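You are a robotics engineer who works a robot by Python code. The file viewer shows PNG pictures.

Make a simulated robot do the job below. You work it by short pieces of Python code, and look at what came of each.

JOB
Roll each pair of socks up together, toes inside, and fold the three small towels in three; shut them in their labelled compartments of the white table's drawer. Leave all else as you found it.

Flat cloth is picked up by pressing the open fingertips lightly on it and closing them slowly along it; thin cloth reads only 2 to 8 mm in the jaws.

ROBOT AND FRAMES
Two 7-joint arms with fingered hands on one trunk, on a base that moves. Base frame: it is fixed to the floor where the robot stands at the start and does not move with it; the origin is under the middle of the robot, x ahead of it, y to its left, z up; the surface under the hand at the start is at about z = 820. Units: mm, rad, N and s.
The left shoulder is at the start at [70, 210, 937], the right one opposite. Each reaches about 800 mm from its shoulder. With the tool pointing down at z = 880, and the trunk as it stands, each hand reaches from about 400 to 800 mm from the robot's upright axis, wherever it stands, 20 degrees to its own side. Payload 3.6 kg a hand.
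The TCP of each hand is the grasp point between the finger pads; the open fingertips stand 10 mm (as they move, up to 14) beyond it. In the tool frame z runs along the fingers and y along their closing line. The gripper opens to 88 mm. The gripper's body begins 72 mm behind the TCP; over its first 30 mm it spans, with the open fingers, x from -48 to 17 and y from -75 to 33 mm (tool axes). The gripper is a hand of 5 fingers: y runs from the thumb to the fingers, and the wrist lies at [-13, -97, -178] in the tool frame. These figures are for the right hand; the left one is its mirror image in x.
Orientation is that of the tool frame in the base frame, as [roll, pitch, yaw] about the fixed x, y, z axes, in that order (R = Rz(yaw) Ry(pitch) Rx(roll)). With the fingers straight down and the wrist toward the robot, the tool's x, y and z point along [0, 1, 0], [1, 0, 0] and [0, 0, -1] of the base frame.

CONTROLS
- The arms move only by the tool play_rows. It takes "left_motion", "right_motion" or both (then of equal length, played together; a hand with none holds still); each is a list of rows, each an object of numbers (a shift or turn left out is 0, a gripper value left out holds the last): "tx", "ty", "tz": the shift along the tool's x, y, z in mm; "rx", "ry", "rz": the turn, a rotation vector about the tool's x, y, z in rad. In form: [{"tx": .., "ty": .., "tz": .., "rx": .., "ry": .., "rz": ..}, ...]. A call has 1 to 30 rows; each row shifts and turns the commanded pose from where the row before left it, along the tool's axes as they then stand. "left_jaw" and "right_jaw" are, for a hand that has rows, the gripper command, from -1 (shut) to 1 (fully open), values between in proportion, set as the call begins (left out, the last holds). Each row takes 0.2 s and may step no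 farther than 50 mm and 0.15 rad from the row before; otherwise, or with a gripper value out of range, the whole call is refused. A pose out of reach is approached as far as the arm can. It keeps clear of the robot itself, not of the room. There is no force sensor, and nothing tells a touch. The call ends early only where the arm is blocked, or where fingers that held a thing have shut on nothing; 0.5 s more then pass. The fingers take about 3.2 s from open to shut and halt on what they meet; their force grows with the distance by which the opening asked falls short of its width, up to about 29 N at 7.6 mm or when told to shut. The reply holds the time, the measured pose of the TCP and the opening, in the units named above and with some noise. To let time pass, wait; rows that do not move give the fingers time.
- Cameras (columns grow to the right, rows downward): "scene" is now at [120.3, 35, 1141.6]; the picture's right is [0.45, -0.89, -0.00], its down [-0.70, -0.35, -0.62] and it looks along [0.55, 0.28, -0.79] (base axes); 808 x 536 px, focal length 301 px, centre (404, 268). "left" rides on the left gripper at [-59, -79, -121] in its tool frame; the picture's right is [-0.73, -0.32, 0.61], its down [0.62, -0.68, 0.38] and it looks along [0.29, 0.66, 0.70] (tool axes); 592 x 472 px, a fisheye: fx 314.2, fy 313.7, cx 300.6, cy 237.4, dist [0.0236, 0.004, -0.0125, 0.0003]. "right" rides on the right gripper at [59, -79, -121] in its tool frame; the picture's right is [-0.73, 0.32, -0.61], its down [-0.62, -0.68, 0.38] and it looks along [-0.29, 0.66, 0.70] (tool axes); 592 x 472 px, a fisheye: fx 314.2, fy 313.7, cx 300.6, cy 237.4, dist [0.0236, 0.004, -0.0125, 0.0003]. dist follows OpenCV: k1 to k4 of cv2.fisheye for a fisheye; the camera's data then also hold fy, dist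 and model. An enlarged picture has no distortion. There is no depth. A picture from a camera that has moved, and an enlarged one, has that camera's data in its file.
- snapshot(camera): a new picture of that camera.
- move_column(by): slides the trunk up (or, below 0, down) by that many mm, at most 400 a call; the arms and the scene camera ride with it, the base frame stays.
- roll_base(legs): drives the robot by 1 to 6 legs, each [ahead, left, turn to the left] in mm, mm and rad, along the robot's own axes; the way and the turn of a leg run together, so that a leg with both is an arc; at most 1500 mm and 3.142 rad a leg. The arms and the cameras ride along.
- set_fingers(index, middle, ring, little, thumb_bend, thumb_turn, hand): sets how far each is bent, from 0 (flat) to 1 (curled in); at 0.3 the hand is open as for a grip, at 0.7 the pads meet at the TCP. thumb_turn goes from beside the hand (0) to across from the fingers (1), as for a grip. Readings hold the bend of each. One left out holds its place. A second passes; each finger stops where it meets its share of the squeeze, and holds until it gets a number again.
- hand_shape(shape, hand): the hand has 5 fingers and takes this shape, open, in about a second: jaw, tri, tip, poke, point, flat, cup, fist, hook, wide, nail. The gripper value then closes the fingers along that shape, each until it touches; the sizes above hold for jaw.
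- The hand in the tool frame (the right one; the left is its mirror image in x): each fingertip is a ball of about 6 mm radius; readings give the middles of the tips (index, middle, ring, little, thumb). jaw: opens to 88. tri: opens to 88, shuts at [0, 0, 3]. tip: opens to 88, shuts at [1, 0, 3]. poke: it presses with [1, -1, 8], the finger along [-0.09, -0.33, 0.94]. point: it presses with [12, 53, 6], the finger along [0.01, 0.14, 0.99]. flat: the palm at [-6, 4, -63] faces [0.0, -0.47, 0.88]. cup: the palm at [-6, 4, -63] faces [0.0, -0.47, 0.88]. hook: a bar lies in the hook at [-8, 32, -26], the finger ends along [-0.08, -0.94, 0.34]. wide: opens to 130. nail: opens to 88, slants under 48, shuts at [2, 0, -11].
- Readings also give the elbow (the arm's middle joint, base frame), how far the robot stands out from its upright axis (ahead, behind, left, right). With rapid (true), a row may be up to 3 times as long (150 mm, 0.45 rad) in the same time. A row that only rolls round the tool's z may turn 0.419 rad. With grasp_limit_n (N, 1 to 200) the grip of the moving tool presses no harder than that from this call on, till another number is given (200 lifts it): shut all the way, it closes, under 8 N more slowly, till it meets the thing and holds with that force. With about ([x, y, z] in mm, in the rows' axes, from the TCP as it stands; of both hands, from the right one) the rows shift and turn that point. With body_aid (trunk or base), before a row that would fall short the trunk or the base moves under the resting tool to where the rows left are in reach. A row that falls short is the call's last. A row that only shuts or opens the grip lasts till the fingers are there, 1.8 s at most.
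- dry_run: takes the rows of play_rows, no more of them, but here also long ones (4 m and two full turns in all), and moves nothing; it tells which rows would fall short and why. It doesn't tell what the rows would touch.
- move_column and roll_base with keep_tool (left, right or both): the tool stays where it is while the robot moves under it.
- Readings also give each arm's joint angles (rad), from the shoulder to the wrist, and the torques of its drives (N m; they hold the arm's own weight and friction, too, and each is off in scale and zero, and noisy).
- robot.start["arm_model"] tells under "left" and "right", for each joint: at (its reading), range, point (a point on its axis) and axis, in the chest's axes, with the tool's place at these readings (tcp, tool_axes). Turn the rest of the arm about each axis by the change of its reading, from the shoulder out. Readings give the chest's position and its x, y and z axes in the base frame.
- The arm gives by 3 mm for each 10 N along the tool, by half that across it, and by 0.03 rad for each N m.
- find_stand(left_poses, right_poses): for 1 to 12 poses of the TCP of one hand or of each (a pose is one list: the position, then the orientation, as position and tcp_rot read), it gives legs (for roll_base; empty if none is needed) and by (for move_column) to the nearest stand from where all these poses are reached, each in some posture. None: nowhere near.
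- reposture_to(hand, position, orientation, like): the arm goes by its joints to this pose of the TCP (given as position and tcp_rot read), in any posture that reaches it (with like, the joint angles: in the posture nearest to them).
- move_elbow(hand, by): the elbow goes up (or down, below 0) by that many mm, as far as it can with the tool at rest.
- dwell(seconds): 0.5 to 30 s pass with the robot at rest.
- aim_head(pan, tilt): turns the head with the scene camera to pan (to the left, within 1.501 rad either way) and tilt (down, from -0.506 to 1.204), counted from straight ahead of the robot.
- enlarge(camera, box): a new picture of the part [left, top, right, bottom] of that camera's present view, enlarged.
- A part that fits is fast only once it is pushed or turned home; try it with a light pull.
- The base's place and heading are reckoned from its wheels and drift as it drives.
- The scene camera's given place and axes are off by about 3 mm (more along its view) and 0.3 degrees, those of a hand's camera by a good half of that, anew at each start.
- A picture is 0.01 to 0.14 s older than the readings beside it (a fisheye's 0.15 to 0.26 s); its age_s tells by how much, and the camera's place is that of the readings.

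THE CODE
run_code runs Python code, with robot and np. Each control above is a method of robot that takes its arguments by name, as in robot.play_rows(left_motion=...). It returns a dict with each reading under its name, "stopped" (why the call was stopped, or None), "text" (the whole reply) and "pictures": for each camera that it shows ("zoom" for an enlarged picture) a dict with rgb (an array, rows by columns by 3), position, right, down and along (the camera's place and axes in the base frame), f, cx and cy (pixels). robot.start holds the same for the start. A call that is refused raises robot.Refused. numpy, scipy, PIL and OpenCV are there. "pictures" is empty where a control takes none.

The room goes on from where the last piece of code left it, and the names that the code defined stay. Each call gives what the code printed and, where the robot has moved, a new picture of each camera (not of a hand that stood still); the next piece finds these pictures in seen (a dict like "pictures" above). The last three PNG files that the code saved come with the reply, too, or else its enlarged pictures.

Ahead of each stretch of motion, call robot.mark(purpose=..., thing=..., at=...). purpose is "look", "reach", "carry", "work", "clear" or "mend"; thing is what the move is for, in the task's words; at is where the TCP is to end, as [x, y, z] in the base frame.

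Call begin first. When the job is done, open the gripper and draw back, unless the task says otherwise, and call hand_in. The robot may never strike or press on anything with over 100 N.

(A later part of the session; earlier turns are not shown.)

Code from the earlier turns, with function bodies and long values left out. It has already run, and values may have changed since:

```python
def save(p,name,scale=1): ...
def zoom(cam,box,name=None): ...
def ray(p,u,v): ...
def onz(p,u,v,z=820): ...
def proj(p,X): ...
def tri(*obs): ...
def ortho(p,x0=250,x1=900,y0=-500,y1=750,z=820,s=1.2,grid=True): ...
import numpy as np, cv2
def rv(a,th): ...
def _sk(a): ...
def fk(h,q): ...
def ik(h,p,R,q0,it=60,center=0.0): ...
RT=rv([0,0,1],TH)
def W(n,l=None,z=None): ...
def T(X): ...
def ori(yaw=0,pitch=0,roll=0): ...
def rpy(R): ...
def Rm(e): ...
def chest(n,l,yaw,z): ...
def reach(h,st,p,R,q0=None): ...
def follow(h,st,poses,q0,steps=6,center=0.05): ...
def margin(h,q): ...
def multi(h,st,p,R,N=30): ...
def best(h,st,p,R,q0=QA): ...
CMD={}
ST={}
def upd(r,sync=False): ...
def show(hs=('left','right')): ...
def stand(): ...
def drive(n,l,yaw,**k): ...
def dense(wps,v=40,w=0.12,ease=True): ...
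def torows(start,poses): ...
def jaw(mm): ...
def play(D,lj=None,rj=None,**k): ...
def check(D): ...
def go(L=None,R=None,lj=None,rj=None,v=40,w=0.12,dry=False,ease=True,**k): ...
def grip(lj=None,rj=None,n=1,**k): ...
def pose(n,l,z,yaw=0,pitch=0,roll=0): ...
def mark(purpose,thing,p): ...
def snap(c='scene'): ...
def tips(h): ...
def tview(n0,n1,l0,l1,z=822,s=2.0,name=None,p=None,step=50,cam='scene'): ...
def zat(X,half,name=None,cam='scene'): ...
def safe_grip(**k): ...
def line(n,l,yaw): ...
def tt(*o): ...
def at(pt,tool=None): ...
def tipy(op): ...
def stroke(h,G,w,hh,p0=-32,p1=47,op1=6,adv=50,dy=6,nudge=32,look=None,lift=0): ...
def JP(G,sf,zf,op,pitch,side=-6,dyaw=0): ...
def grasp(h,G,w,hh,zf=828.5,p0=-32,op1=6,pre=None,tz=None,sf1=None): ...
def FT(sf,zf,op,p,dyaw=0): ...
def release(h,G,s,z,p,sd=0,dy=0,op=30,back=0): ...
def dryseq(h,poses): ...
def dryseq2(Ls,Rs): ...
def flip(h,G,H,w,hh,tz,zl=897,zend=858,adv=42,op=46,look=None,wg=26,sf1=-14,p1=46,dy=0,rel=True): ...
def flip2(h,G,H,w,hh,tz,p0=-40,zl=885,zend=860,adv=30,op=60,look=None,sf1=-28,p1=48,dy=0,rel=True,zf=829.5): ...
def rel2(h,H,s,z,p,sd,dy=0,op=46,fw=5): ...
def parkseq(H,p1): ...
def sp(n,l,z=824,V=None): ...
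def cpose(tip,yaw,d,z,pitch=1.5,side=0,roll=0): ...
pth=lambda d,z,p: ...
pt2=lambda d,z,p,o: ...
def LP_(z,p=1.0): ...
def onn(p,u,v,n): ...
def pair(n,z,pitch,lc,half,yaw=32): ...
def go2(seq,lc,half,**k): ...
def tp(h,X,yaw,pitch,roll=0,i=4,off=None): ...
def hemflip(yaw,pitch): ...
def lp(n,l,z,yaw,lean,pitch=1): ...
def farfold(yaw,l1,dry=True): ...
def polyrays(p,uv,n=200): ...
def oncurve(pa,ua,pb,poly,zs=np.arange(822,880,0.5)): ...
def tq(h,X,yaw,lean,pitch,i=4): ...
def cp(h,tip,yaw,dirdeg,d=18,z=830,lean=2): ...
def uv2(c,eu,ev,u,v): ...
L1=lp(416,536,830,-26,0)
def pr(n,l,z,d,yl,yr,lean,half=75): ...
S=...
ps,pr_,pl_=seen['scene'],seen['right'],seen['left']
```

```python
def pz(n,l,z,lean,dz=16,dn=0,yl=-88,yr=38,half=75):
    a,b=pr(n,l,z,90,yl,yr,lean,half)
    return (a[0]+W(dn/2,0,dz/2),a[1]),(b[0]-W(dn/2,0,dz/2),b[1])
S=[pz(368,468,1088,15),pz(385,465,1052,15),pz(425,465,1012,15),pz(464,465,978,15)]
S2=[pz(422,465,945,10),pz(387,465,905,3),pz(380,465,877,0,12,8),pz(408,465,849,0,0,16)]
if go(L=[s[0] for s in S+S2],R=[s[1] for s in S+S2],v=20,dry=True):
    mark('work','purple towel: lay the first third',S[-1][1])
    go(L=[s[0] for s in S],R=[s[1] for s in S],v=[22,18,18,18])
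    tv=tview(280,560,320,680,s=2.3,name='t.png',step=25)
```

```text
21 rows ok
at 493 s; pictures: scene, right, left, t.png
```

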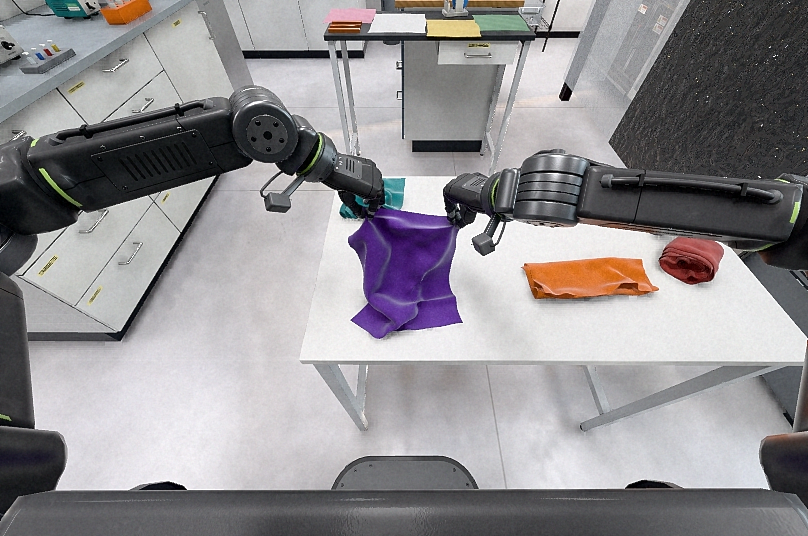

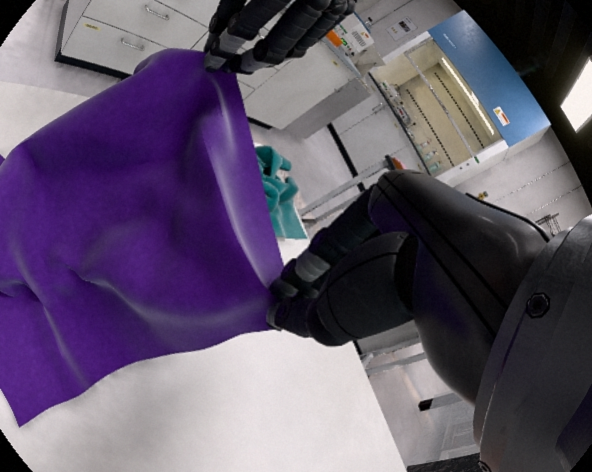

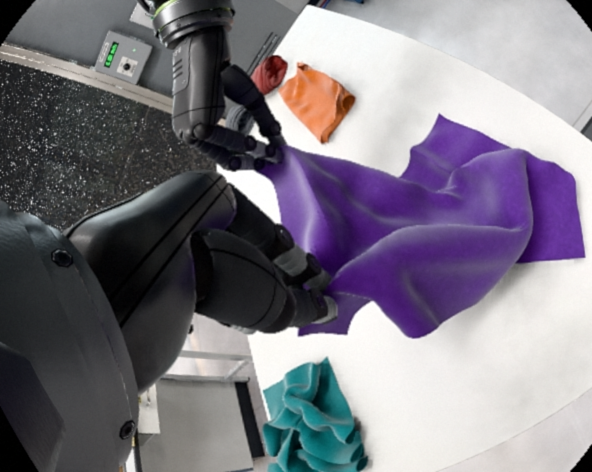

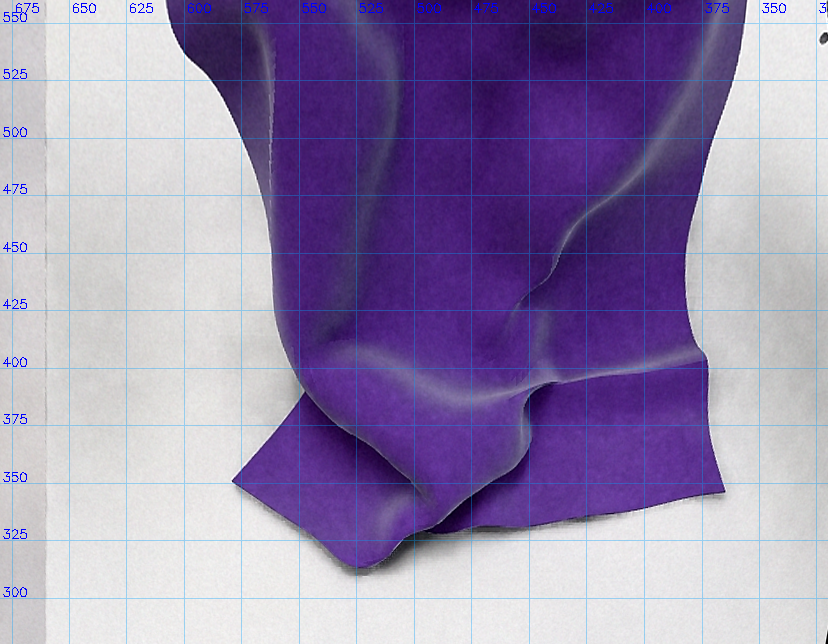

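```python
S=[pz(495,462,1012,18,12,4,half=77),pz(550,458,965,14,6,10,half=77),pz(592,455,905,8,2,14,half=77)]
if go(L=[s[0] for s in S],R=[s[1] for s in S],v=20,dry=True):
    mark('mend','purple towel: draw it flat',S[-1][1])
    go(L=[s[0] for s in S],R=[s[1] for s in S],v=20)
    tv=tview(280,660,300,680,s=2.1,name='t.png',step=25); show()
```

```text
11 rows ok
left T [599.  531.3 906.4] err [-0.  -0.7  0.4] rot 0.004 open 0.0 q [ 1.44  0.36 -1.52  0.95  2.   -1.05 -1.16] elb [ 321.  768. 1106.]
right T [584.5 377.6 904.3] err [-0.5 -0.4  0.3] rot 0.004 open 0.0 q [ 1.52  0.67 -1.72  1.56  1.14 -0.67  0.42] elb [ 285.   99. 1124.]
at 497 s; pictures: scene, right, left, t.png
```

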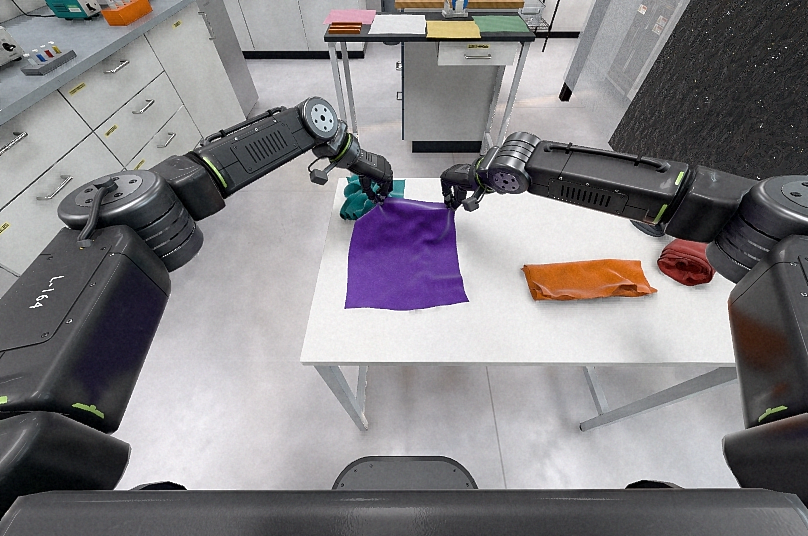

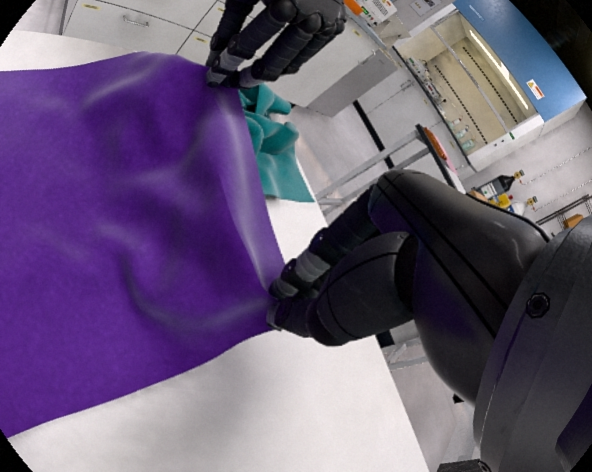

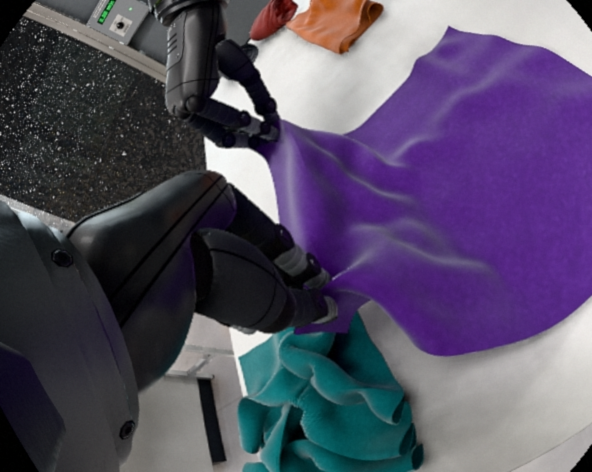

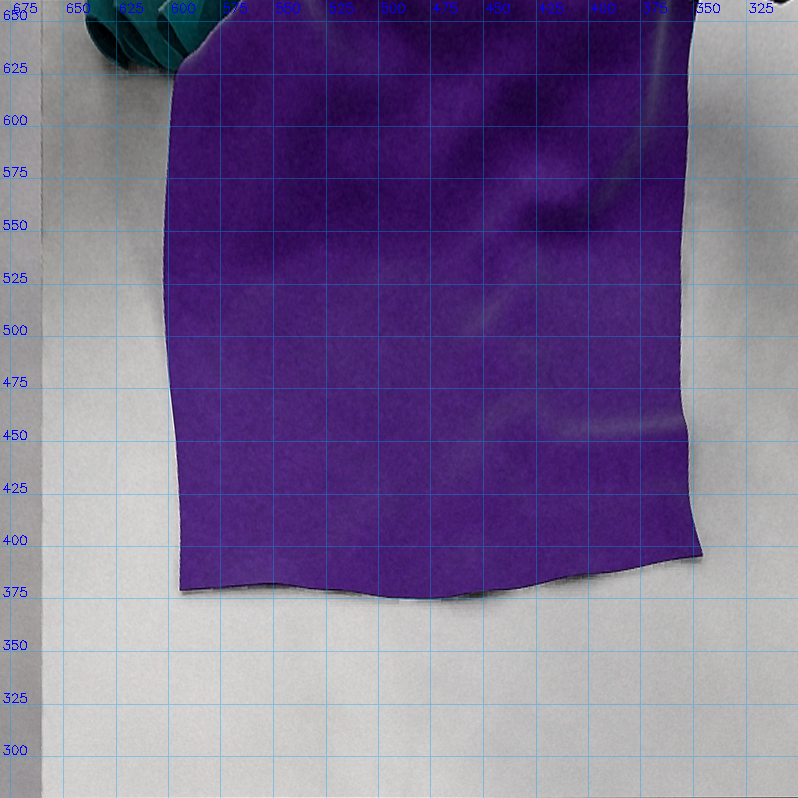

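```python
def pq(Lp,Rp,lean,lc=455,half=77,yl=-88,yr=38):
    return pr(Lp[0],lc,Lp[1],90,yl,yr,lean,half)[0],pr(Rp[0],lc,Rp[1],90,yl,yr,lean,half)[1]
S=[pq((548,962),(545,944),18),pq((490,983),(502,957),25),pq((438,955),(458,932),28),pq((402,903),(424,887),22)]
S2=[pq((397,873),(414,862),10),pq((420,853),(421,852),3)]
if go(L=[s[0] for s in S+S2],R=[s[1] for s in S+S2],v=20,dry=True):
    mark('work','purple towel: first fold',S[-1][1])
    go(L=[s[0] for s in S],R=[s[1] for s in S],v=18)
    tv=tview(300,580,300,680,s=2.1,name='t.png',step=25); show()
```

```text
18 rows ok
left T [401.3 531.2 903.5] err [-0.7 -0.8  0.5] rot 0.006 open 0.0 q [ 1.49  0.87 -1.73  2.19  1.13 -0.69 -0.2 ] elb [ 244.  903. 1120.]
right T [423.5 378.4 886.8] err [-0.5  0.4 -0.2] rot 0.004 open 0.0 q [ 1.23  0.97 -1.66  2.33  0.22 -0.96  1.02] elb [ 212.   28. 1074.]
at 501 s; pictures: scene, right, left, t.png
```

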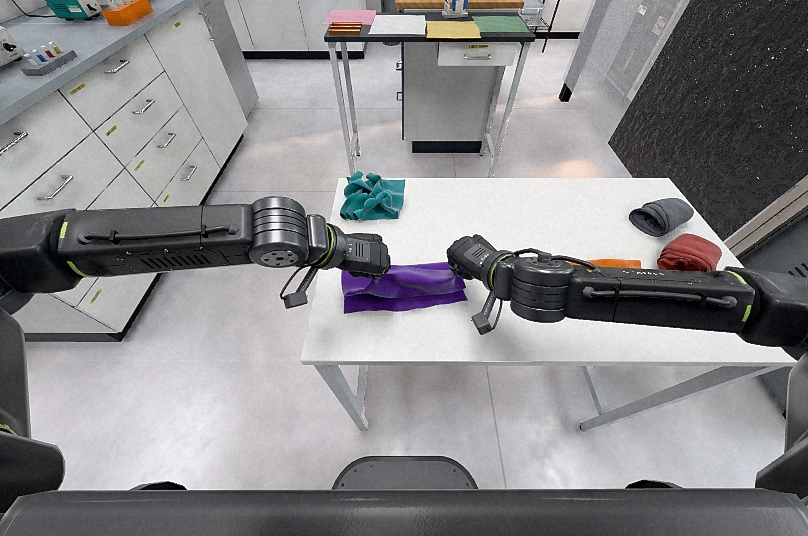

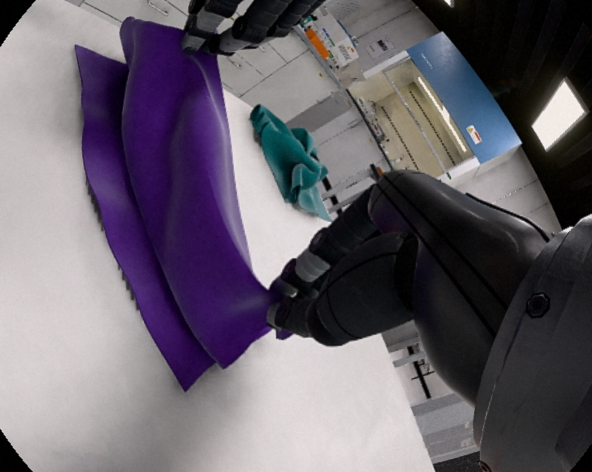

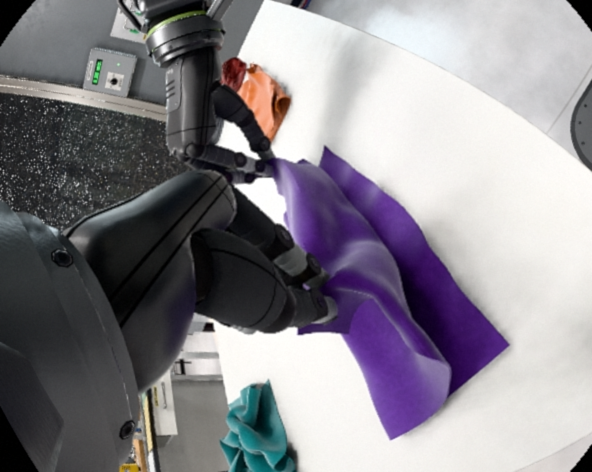

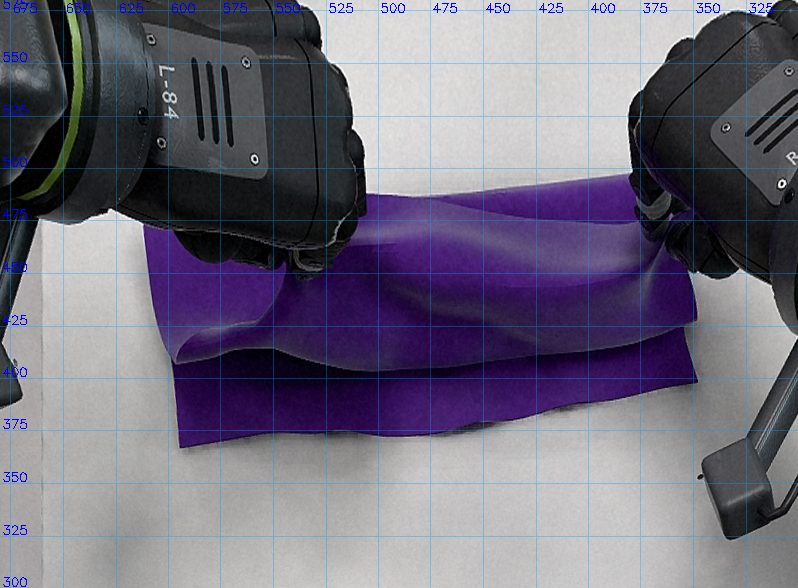

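```python
pl_=seen['left']; print('far crease L',T(onz(pl_,390,439,830)),'NL',T(onz(pl_,510,345,822)),'NR',T(onz(seen['right'],187,391,822)))
S2=[pq((384,880),(412,870),14),pq((388,864),(412,858),8),pq((410,853),(421,851),3)]
mark('work','purple towel: second fold',S2[-1][1])
go(L=[s[0] for s in S2],R=[s[1] for s in S2],v=12)
tv=tview(300,580,300,680,s=2.1,name='t.png',step=25); show()
zb=zoom('right',[100,100,380,420],'b.png'); zc=zoom('left',[250,170,530,460],'c.png')
```

```text
far crease L [466.61 605.75 830.  ] NL [364.16 592.65 822.  ] NR [395.73 351.99 822.  ]
left T [409.2 531.4 854.2] err [-0.8 -0.6  1.2] rot 0.001 open 0.0 q [ 1.43  0.76 -1.75  1.88  1.68 -0.72 -0.56] elb [ 264.  877. 1104.]
right T [420.2 378.  851.3] err [-0.8  0.   0.3] rot 0.004 open 0.0 q [ 1.34  0.91 -1.72  2.16  0.71 -0.86  0.87] elb [ 231.   41. 1090.]
at 504 s; pictures: scene, right, left, t.png, b.png, c.png
```

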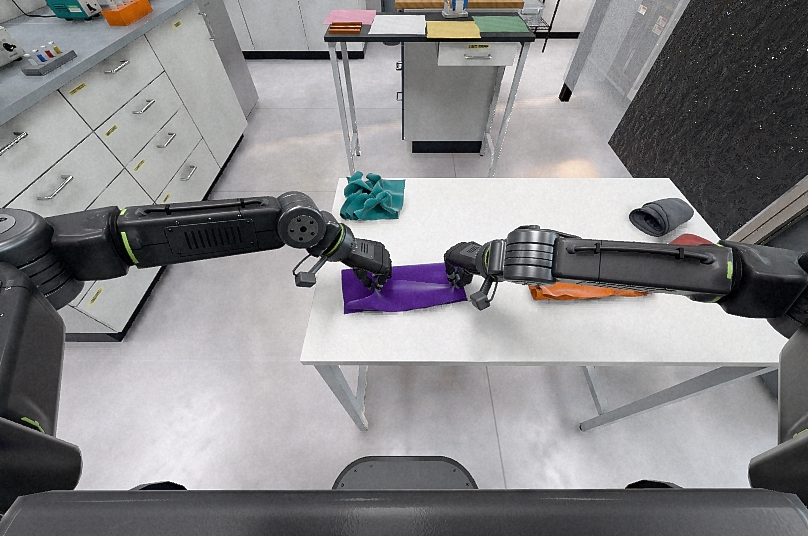

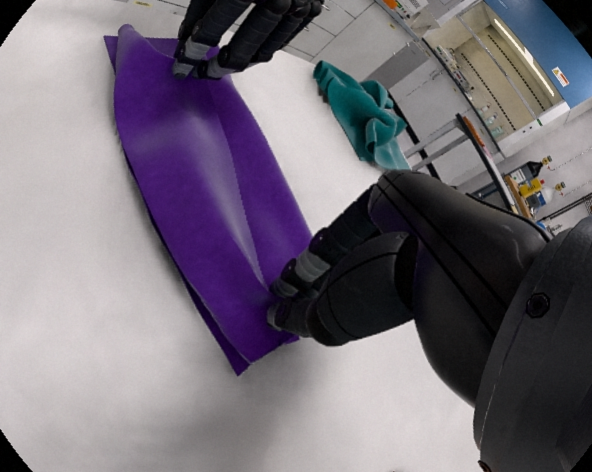

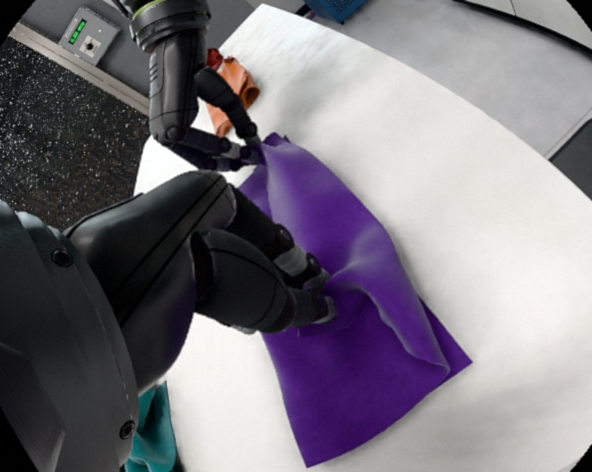

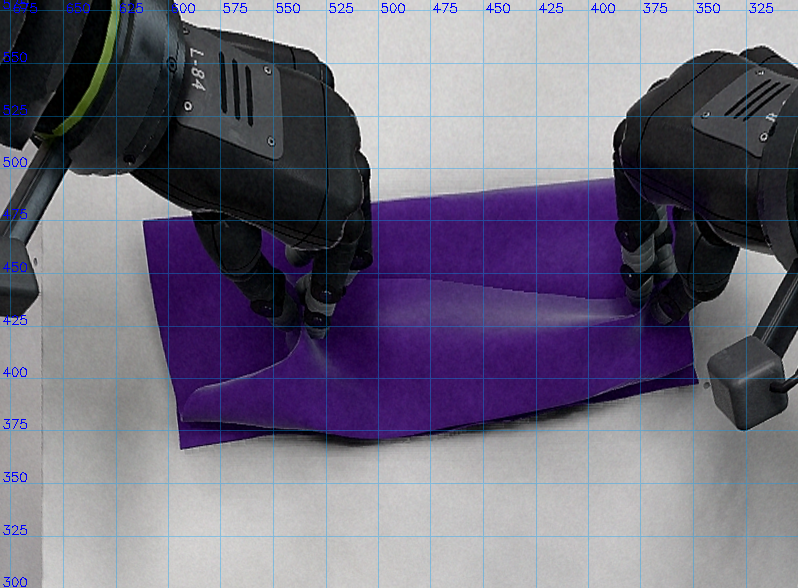

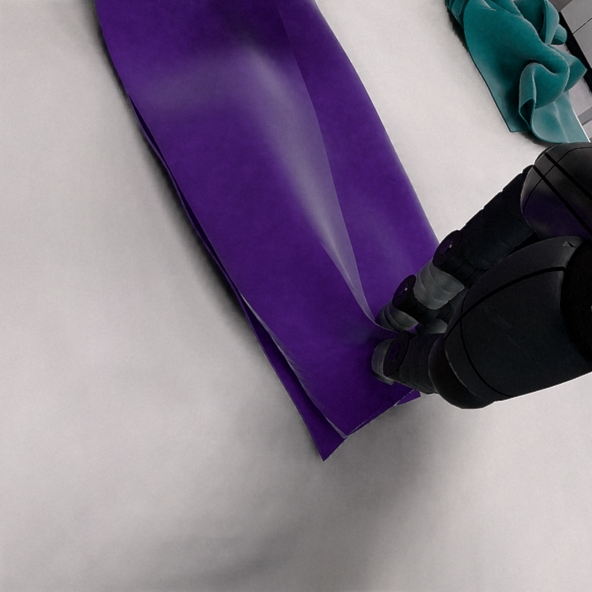

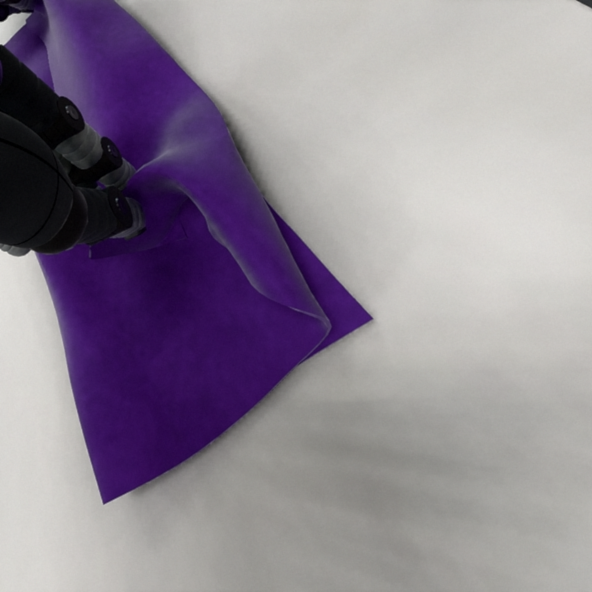

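```python
ps=tv['p']
def app(n,l): return proj(ps,W(n,l,822))
edge=[(280,0),(297,65),(320,145),(343,235),(360,292),(378,322)]
for n,l in [(447,485),(445,455),(441,425),(438,400)]: print(oncurve(ps,app(n,l),zb,edge))
far=[(318,0),(350,65),(385,135),(412,190),(437,240)]
for n,l in [(487,470),(491,430),(495,395)]: print('far',oncurve(ps,app(n,l),zb,far))
near=[(100,30),(130,100),(165,160),(200,230),(245,300),(290,365),(345,435)]
for n,l in [(373,490),(378,450),(386,415),(398,375)]: print('near',oncurve(ps,app(n,l),zb,near))
```

```text
(np.float64(6.648799085729413), array([447. , 484.9, 822. ]))
(np.float64(10.311581984606505), array([445. , 454.9, 822. ]))
(np.float64(11.31785997040612), array([441. , 424.9, 822. ]))
(np.float64(9.658391018278946), array([438. , 399.9, 822. ]))
far (np.float64(0.27494203173819204), array([486.6, 469.9, 822.5]))
far (np.float64(0.7289184378956061), array([490.6, 430. , 822.5]))
far (np.float64(34.98089438657925), array([472.6, 399.3, 850.5]))
near (np.float64(5.6318801988290135), array([358.1, 489.2, 849. ]))
near (np.float64(0.691402405240322), array([346.8, 452.7, 877.5]))
near (np.float64(6.617753134857016), array([385.7, 415. , 822.5]))
near (np.float64(5.094447441926348), array([398. , 374.9, 822. ]))
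at 504 s; pictures: none, as the robot has not moved
```

```python
La=lp(430,533,845,-88,2); Ra=lp(436,376,844,38,2)
mark('work','purple towel: second fold',Ra)
go(L=La,R=Ra,v=9)
Lb=lp(432,555,842,-88,2); Rb=lp(450,380,842,38,2)
mark('clear','purple towel',lp(470,370,900,45,3))
try: go(L=Lb,R=Rb,v=4,lj=46,rj=42,ease=False)
except RuntimeError as e: print(e)
go(L=[lp(436,562,870,-85,2),lp(470,620,950,-65,5)],R=[lp(454,379,870,40,2),lp(490,340,950,50,5)],v=[15,32])
tv=tview(300,580,300,680,s=2.1,name='t.png',step=25); show()
za=zat((425,475,830),105,'a.png')
```

```text
left T [469.6 619.9 951. ] err [-0.4 -0.1  1. ] rot 0.003 open 44.7 q [ 1.63  0.99 -1.7   1.9   1.69 -0.79 -0.3 ] elb [ 219.  927. 1150.]
right T [489.5 340.3 949.6] err [-0.5  0.3 -0.4] rot 0.007 open 41.8 q [ 1.62  0.96 -1.7   1.92  1.41 -0.77  0.14] elb [ 228.   32. 1148.]
at 509 s; pictures: scene, right, left, t.png, a.png
```

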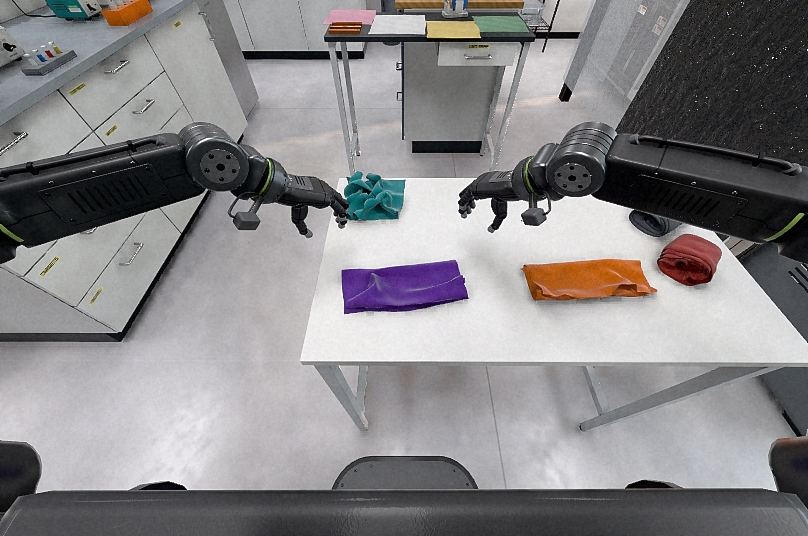

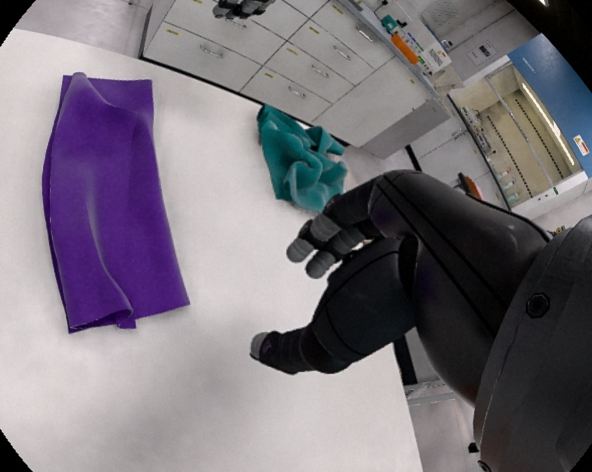

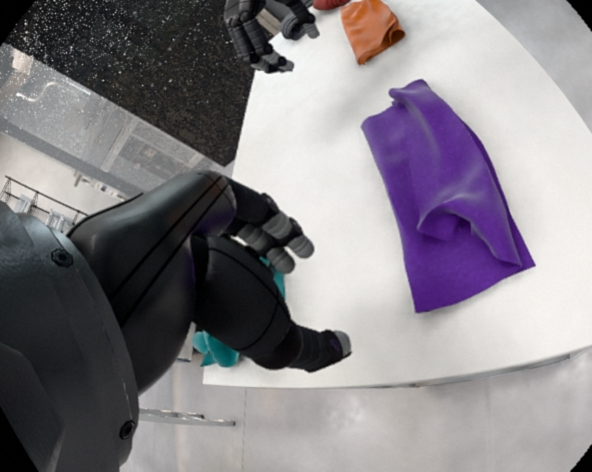

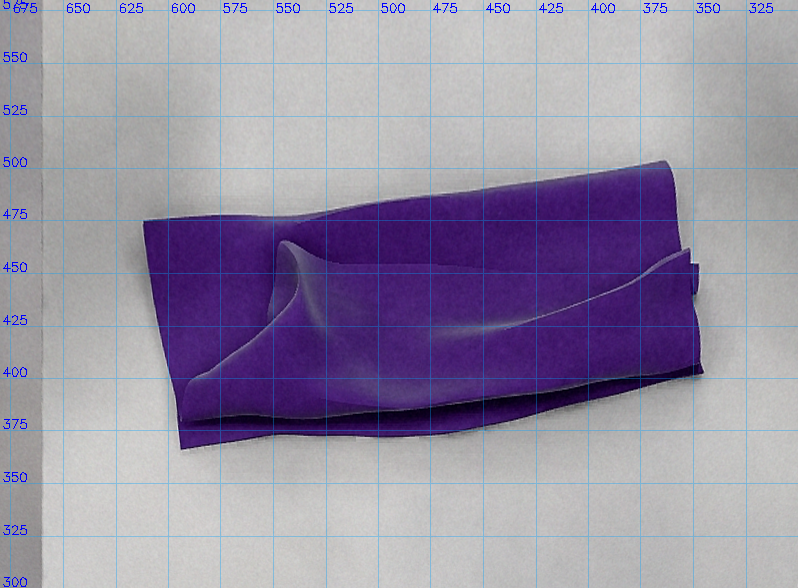

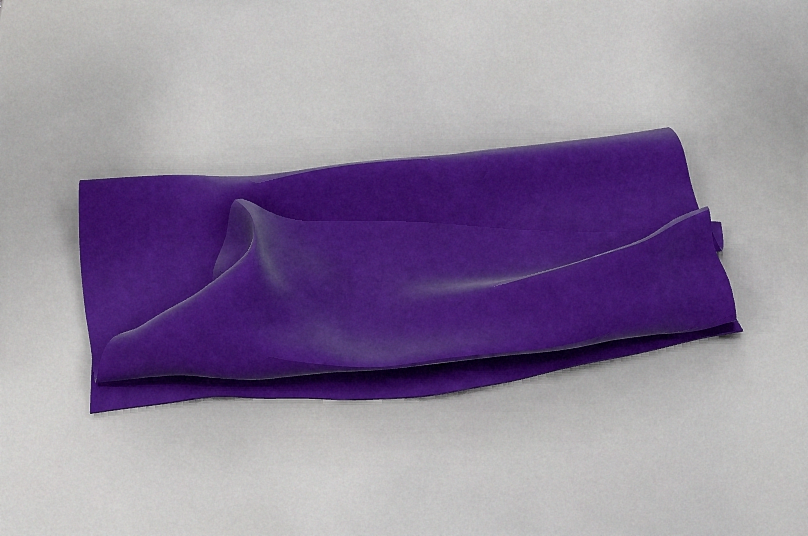

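```python
zb=zoom('right',[20,170,220,350],'b.png'); zc=zoom('left',[380,150,550,320],'c.png'); zd=zoom('left',[340,60,470,170],'d.png')
```

```text
at 509 s; pictures: b.png, c.png, d.png
```

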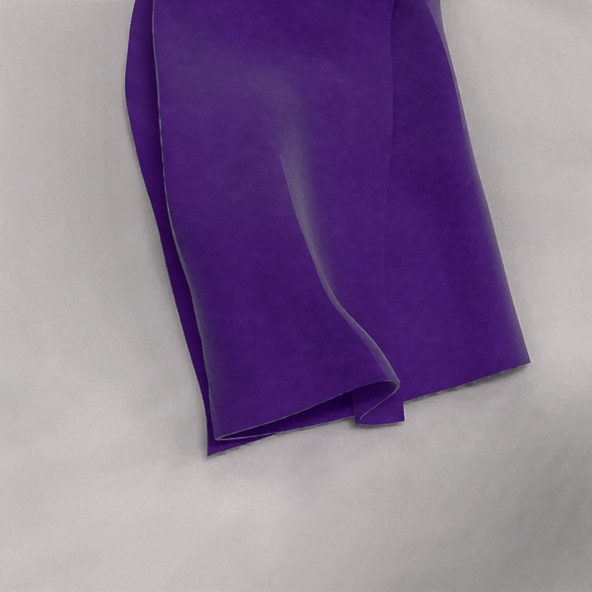

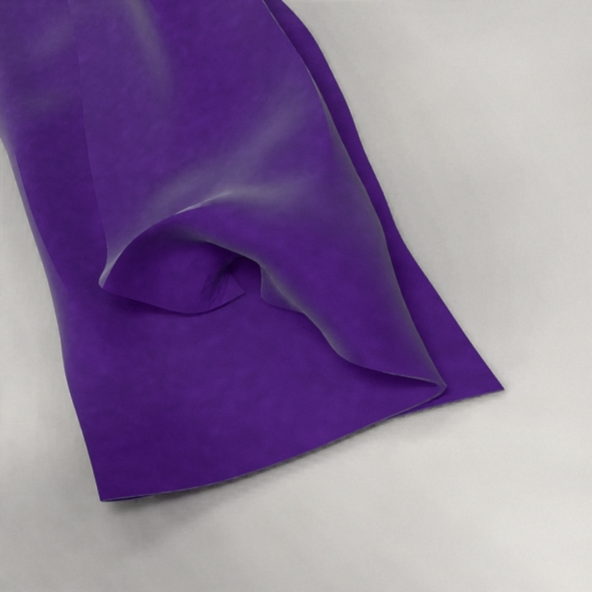

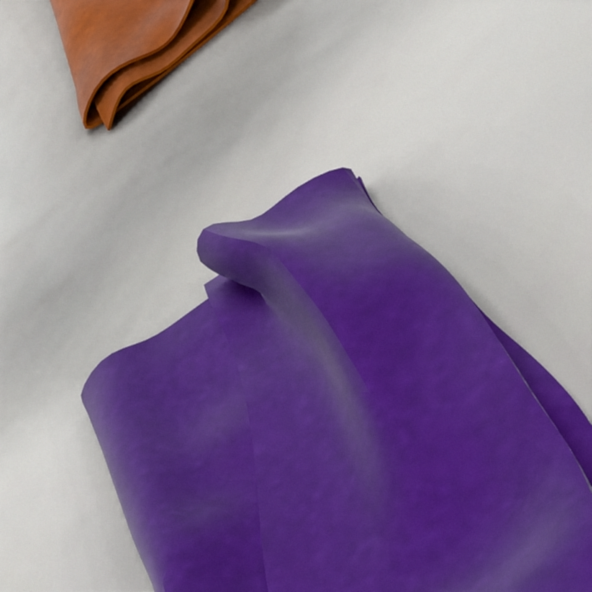

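```python
print('L tip',tt((za,213,277),(zc,243,293)),T(onz(zc,243,293,828)))
print('L apex',tt((za,243,200),(zc,103,285)))
for uv in [(170,312),(200,314),(222,270),(262,300),(90,170),(80,90)]: print(uv,T(onz(zc,*uv,828)).round(1))
print('R corner',tt((za,722,222),(zb,403,421),(zd,205,285)))
print('R apex',tt((za,707,208),(zb,397,383),(zd,200,235)))
for uv in [(385,300),(388,200),(393,100),(356,422)]: print(uv,T(onz(zb,*uv,828)).round(1))
for uv in [(330,295),(290,190)]: print('ridge',uv,T(onz(zb,*uv,840)).round(1))
print('corners',T(onz(zb,528,363,826)),T(onz(zb,208,456,822)),T(onz(zc,101,500,826)),T(onz(zc,503,389,822)))
```

```text
L tip (array([415.3, 552.4, 834.7]), [3.4, 3.4]) [413.7  551.66 828.  ]
L apex (array([450.1, 540.8, 841.3]), [0.7, 0.7])
(170, 312) [435.  550.8 828. ]
(200, 314) [426.6 554.4 828. ]
(222, 270) [417.5 542.1 828. ]
(262, 300) [409.4 555.6 828. ]
(90, 170) [450.8 485.5 828. ]
(80, 90) [448.6 446.9 828. ]
R corner (array([450.9, 349.3, 824.4]), [2.2, 2.6, 1.8])
R apex (array([442.2, 358.9, 847.3]), [0.9, 1.6, 1.1])
(385, 300) [442.8 394.1 828. ]
(388, 200) [444.7 435.6 828. ]
(393, 100) [447.7 483.8 828. ]
(356, 422) [433.4 351.4 828. ]
ridge (330, 295) [423.7 391.8 840. ]
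ridge (290, 190) [412.3 429.3 840. ]
corners [495.41 366.73 826.  ] [397.69 348.13 822.  ] [467.73 605.1  826.  ] [366.74 593.15 822.  ]
at 509 s; pictures: none, as the robot has not moved
```

```python
def e2(y): return np.array([np.cos(np.radians(y)),np.sin(np.radians(y))])
cl=np.array([424,548])+29*e2(-103); cr=np.array([436.3,402])-19*e2(12)
print(cl,cr)
Ls=[lp(*(cl+[10,25]),885,-95,3),lp(*(cl+[0,4]),852,-103,1),lp(*cl,835.5,-103,1)]
Rs=[lp(*(cr+[20,-15]),885,22,2),lp(*(cr+[3,0]),853,12,0),lp(*cr,835.5,12,0)]
if go(L=Ls,R=Rs,v=[30,15,8],dry=True):
    mark('mend','purple towel: bunched corners',Rs[-1])
    go(L=Ls[:2],R=Rs[:2],v=[30,15],lj=44,rj=26)
    print(tips('left').round(1),tips('right').round(1))
    zb=zoom('right',[130,200,400,420],'b.png'); zc=zoom('left',[200,200,470,420],'c.png'); za=zat((425,475,830),105,'a.png')
```

```text
[417.48 519.74] [417.72 398.05]
11 rows ok
[[406.8 497.7 849.7]
 [419.4 494.9 850.3]
 [433.1 490.8 853.8]
 [445.9 487.3 863.6]
 [423.4 552.5 850.3]] [[438.5 406.7 849.9]
 [440.8 393.6 850. ]
 [443.2 379.6 854.1]
 [447.4 366.8 863.4]
 [400.9 394.  850.5]]
at 511 s; pictures: scene, right, left, b.png, c.png, a.png
```

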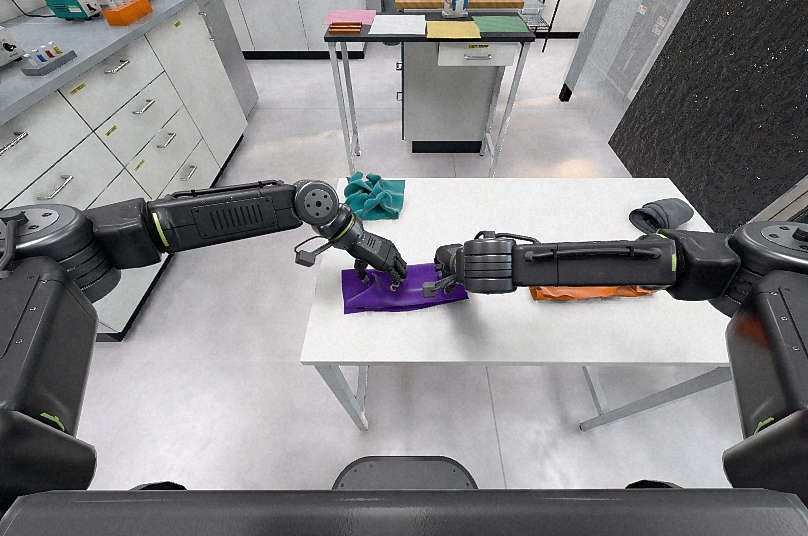

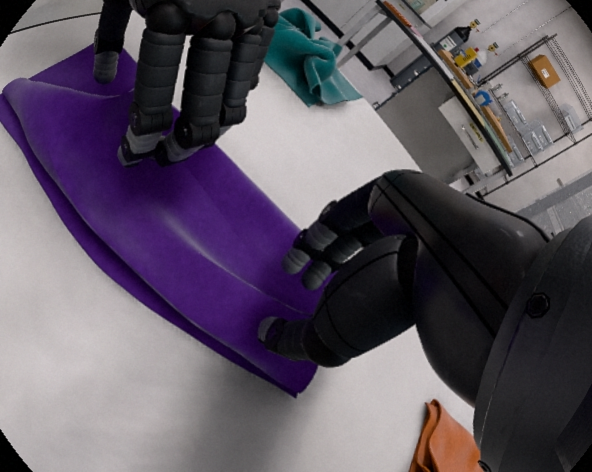

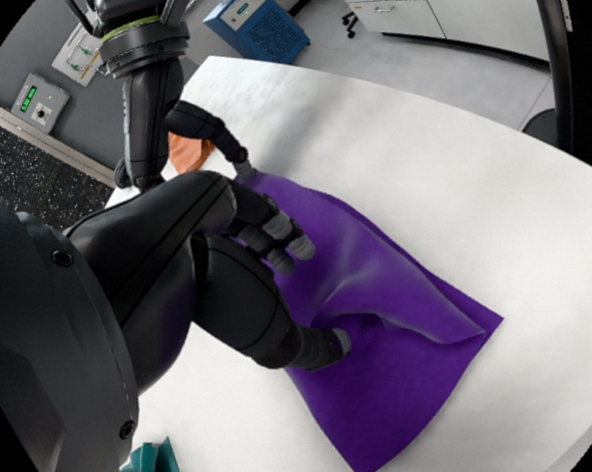

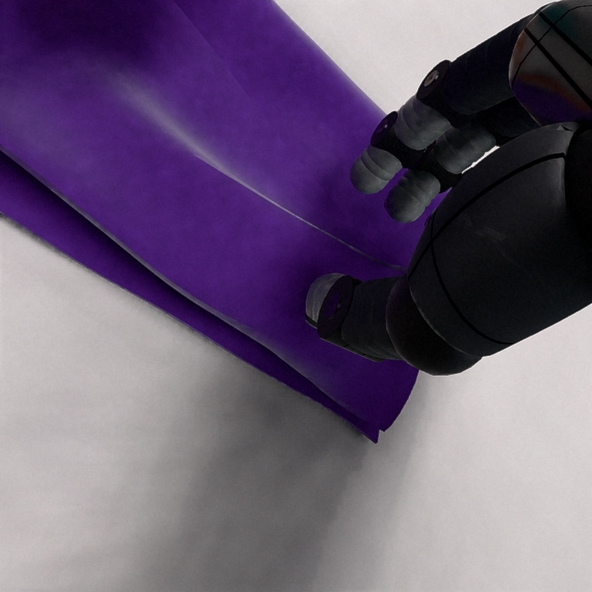

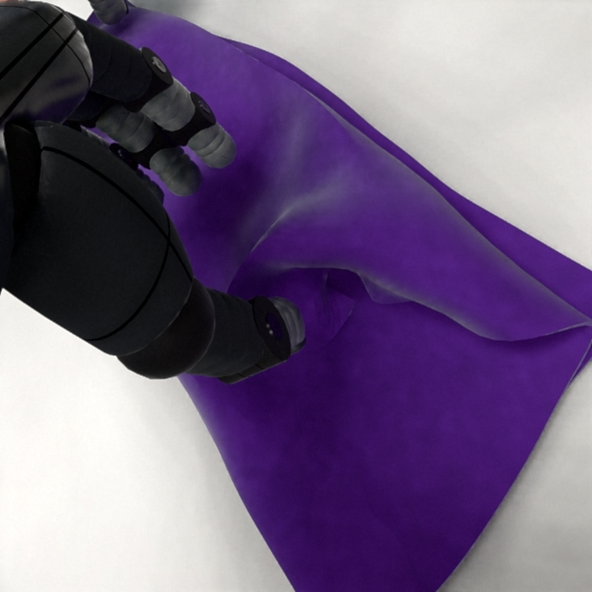

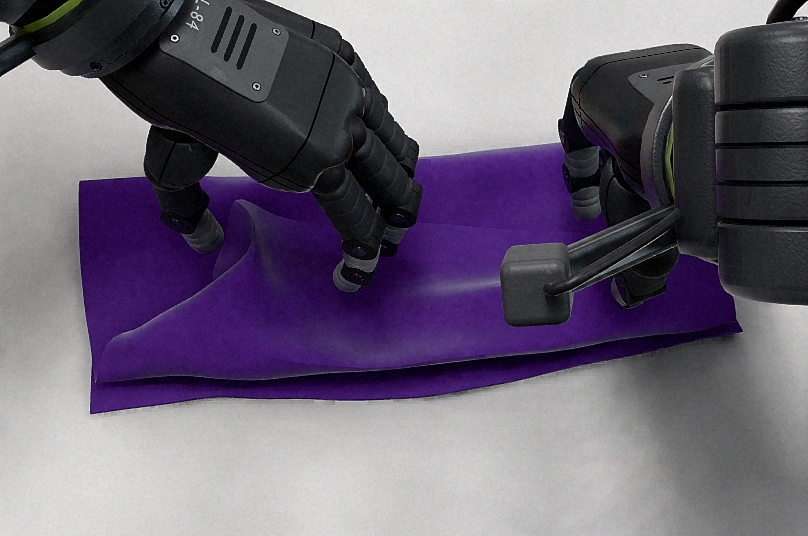

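```python
cl2=cl+[0,-2]
mark('mend','purple towel: bunched corners',lp(*(cr+18*e2(12)),835,12,0))
go(L=lp(*cl2,835.5,-103,1),R=lp(*cr,835.5,12,0),v=7)
show()
try: go(L=lp(*(cl2-22*e2(-103)),834.5,-103,1),R=lp(*(cr+18*e2(12)),835.5,12,0),v=2.9,lj=88,rj=64,ease=False)
except RuntimeError as e: print(e)
show(); print(tips('left').round(1),tips('right').round(1))
zb=zoom('right',[130,200,400,420],'b.png'); zc=zoom('left',[200,200,470,450],'c.png'); za=zat((425,475,830),105,'a.png')
```

```text
left T [417.6 517.9 836.7] err [0.1 0.1 1.2] rot 0.001 open 43.9 q [ 1.37  0.64 -1.7   1.67  1.92 -0.89 -0.99] elb [ 284.  846. 1086.]
right T [416.8 398.4 835.2] err [-0.9  0.4 -0.3] rot 0.004 open 26.9 q [ 1.31  0.73 -1.74  2.16  0.53 -1.25  1.44] elb [ 266.   83. 1073.]
left T [422.1 539.7 835.3] err [-0.4  0.5  0.8] rot 0.001 open 86.3 q [ 1.35  0.68 -1.68  1.66  1.94 -0.92 -1.04] elb [ 276.  858. 1084.]
right T [434.4 402.4 835.2] err [-0.9  0.6 -0.3] rot 0.003 open 63.8 q [ 1.31  0.7  -1.73  2.09  0.56 -1.22  1.41] elb [ 271.   90. 1073.]
[[406.7 493.1 833.4]
 [420.6 488.7 833.6]
 [433.3 486.2 835.8]
 [446.5 484.9 852.6]
 [433.4 588.8 833.7]] [[470.1 414.7 831.5]
 [473.9 400.5 833.5]
 [475.7 388.1 834.9]
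 [479.4 374.6 848.3]
 [396.3 394.4 832.3]]
at 515 s; pictures: scene, right, left, b.png, c.png, a.png
```

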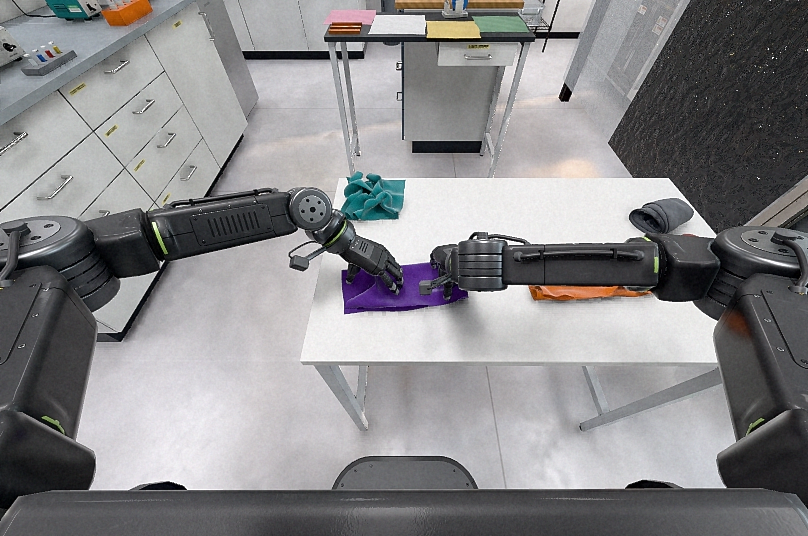

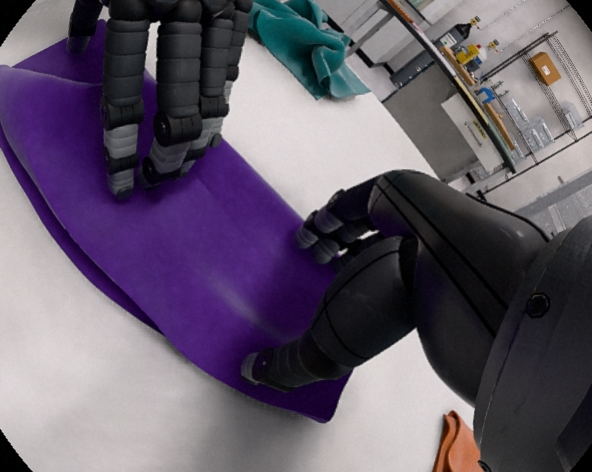

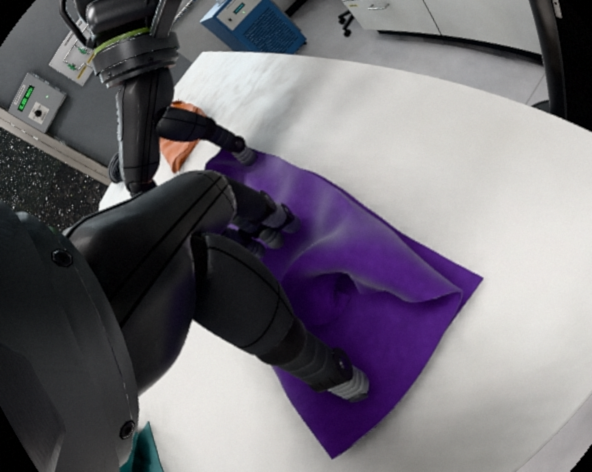

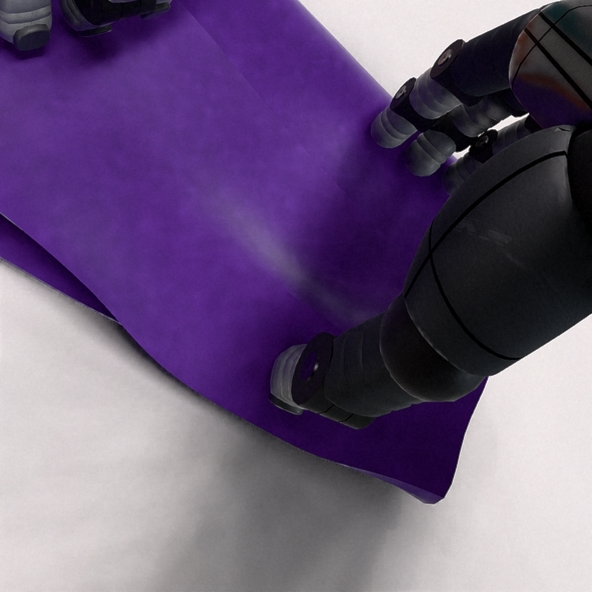

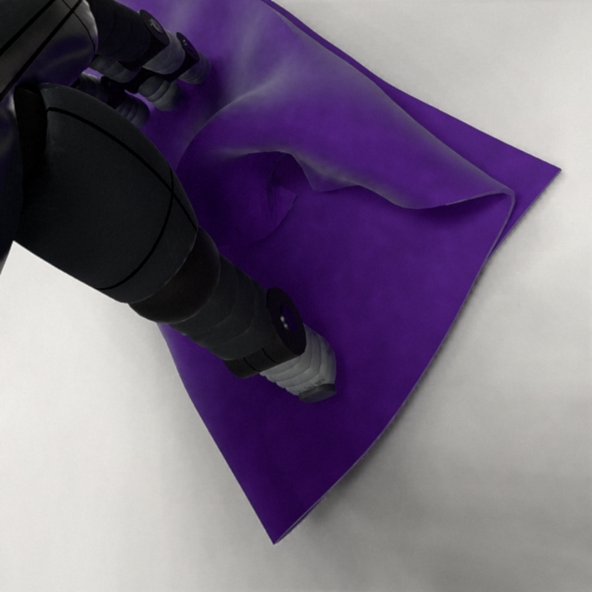

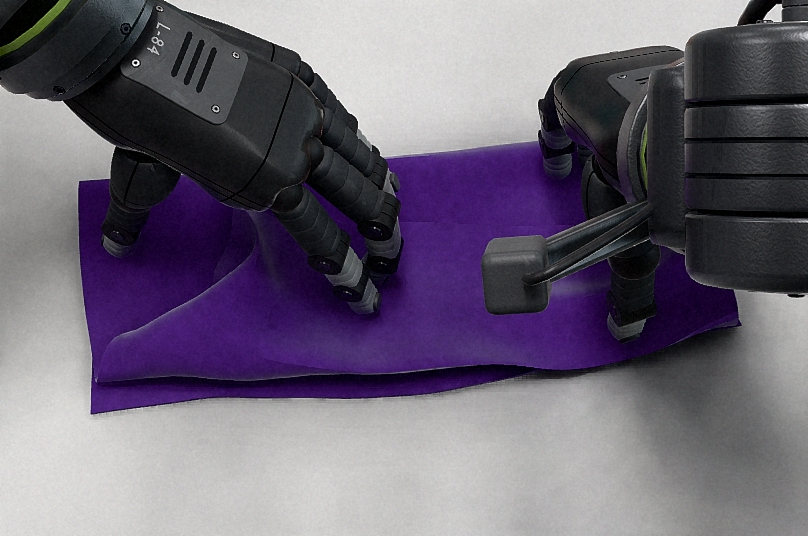

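```python
Rp=(CMD['right'][0]-[0,0,1.8],CMD['right'][1])
A=[tq('left',X,-100,1,6) for X in [(432,585,846),(424,553,846),(423,545,838),(423,545,830)]]
mark('mend','purple towel: bunched corners',A[-1])
go(L=A,R=[Rp]*4,v=[12,16,10,6])
show(); print(tips('left')[4])
B=[tq('left',X,-100,1,6) for X in [(430,562,830)]]
go(L=B,v=6)
zc=zoom('left',[200,200,470,450],'c.png'); za=zat((425,475,830),105,'a.png')
```

```text
left T [414.2 496.4 837. ] err [0.  0.7 0.9] rot 0.006 open 86.3 q [ 1.33  0.63 -1.67  1.68  1.94 -0.8  -0.96] elb [ 282.  844. 1076.]
right T [434.4 402.3 833.4] err [-0.9  0.5 -0.3] rot 0.003 open 63.8 q [ 1.31  0.7  -1.73  2.09  0.56 -1.22  1.41] elb [ 271.   91. 1072.]
[422.76 545.79 830.88]
at 518 s; pictures: scene, left, c.png, a.png
```

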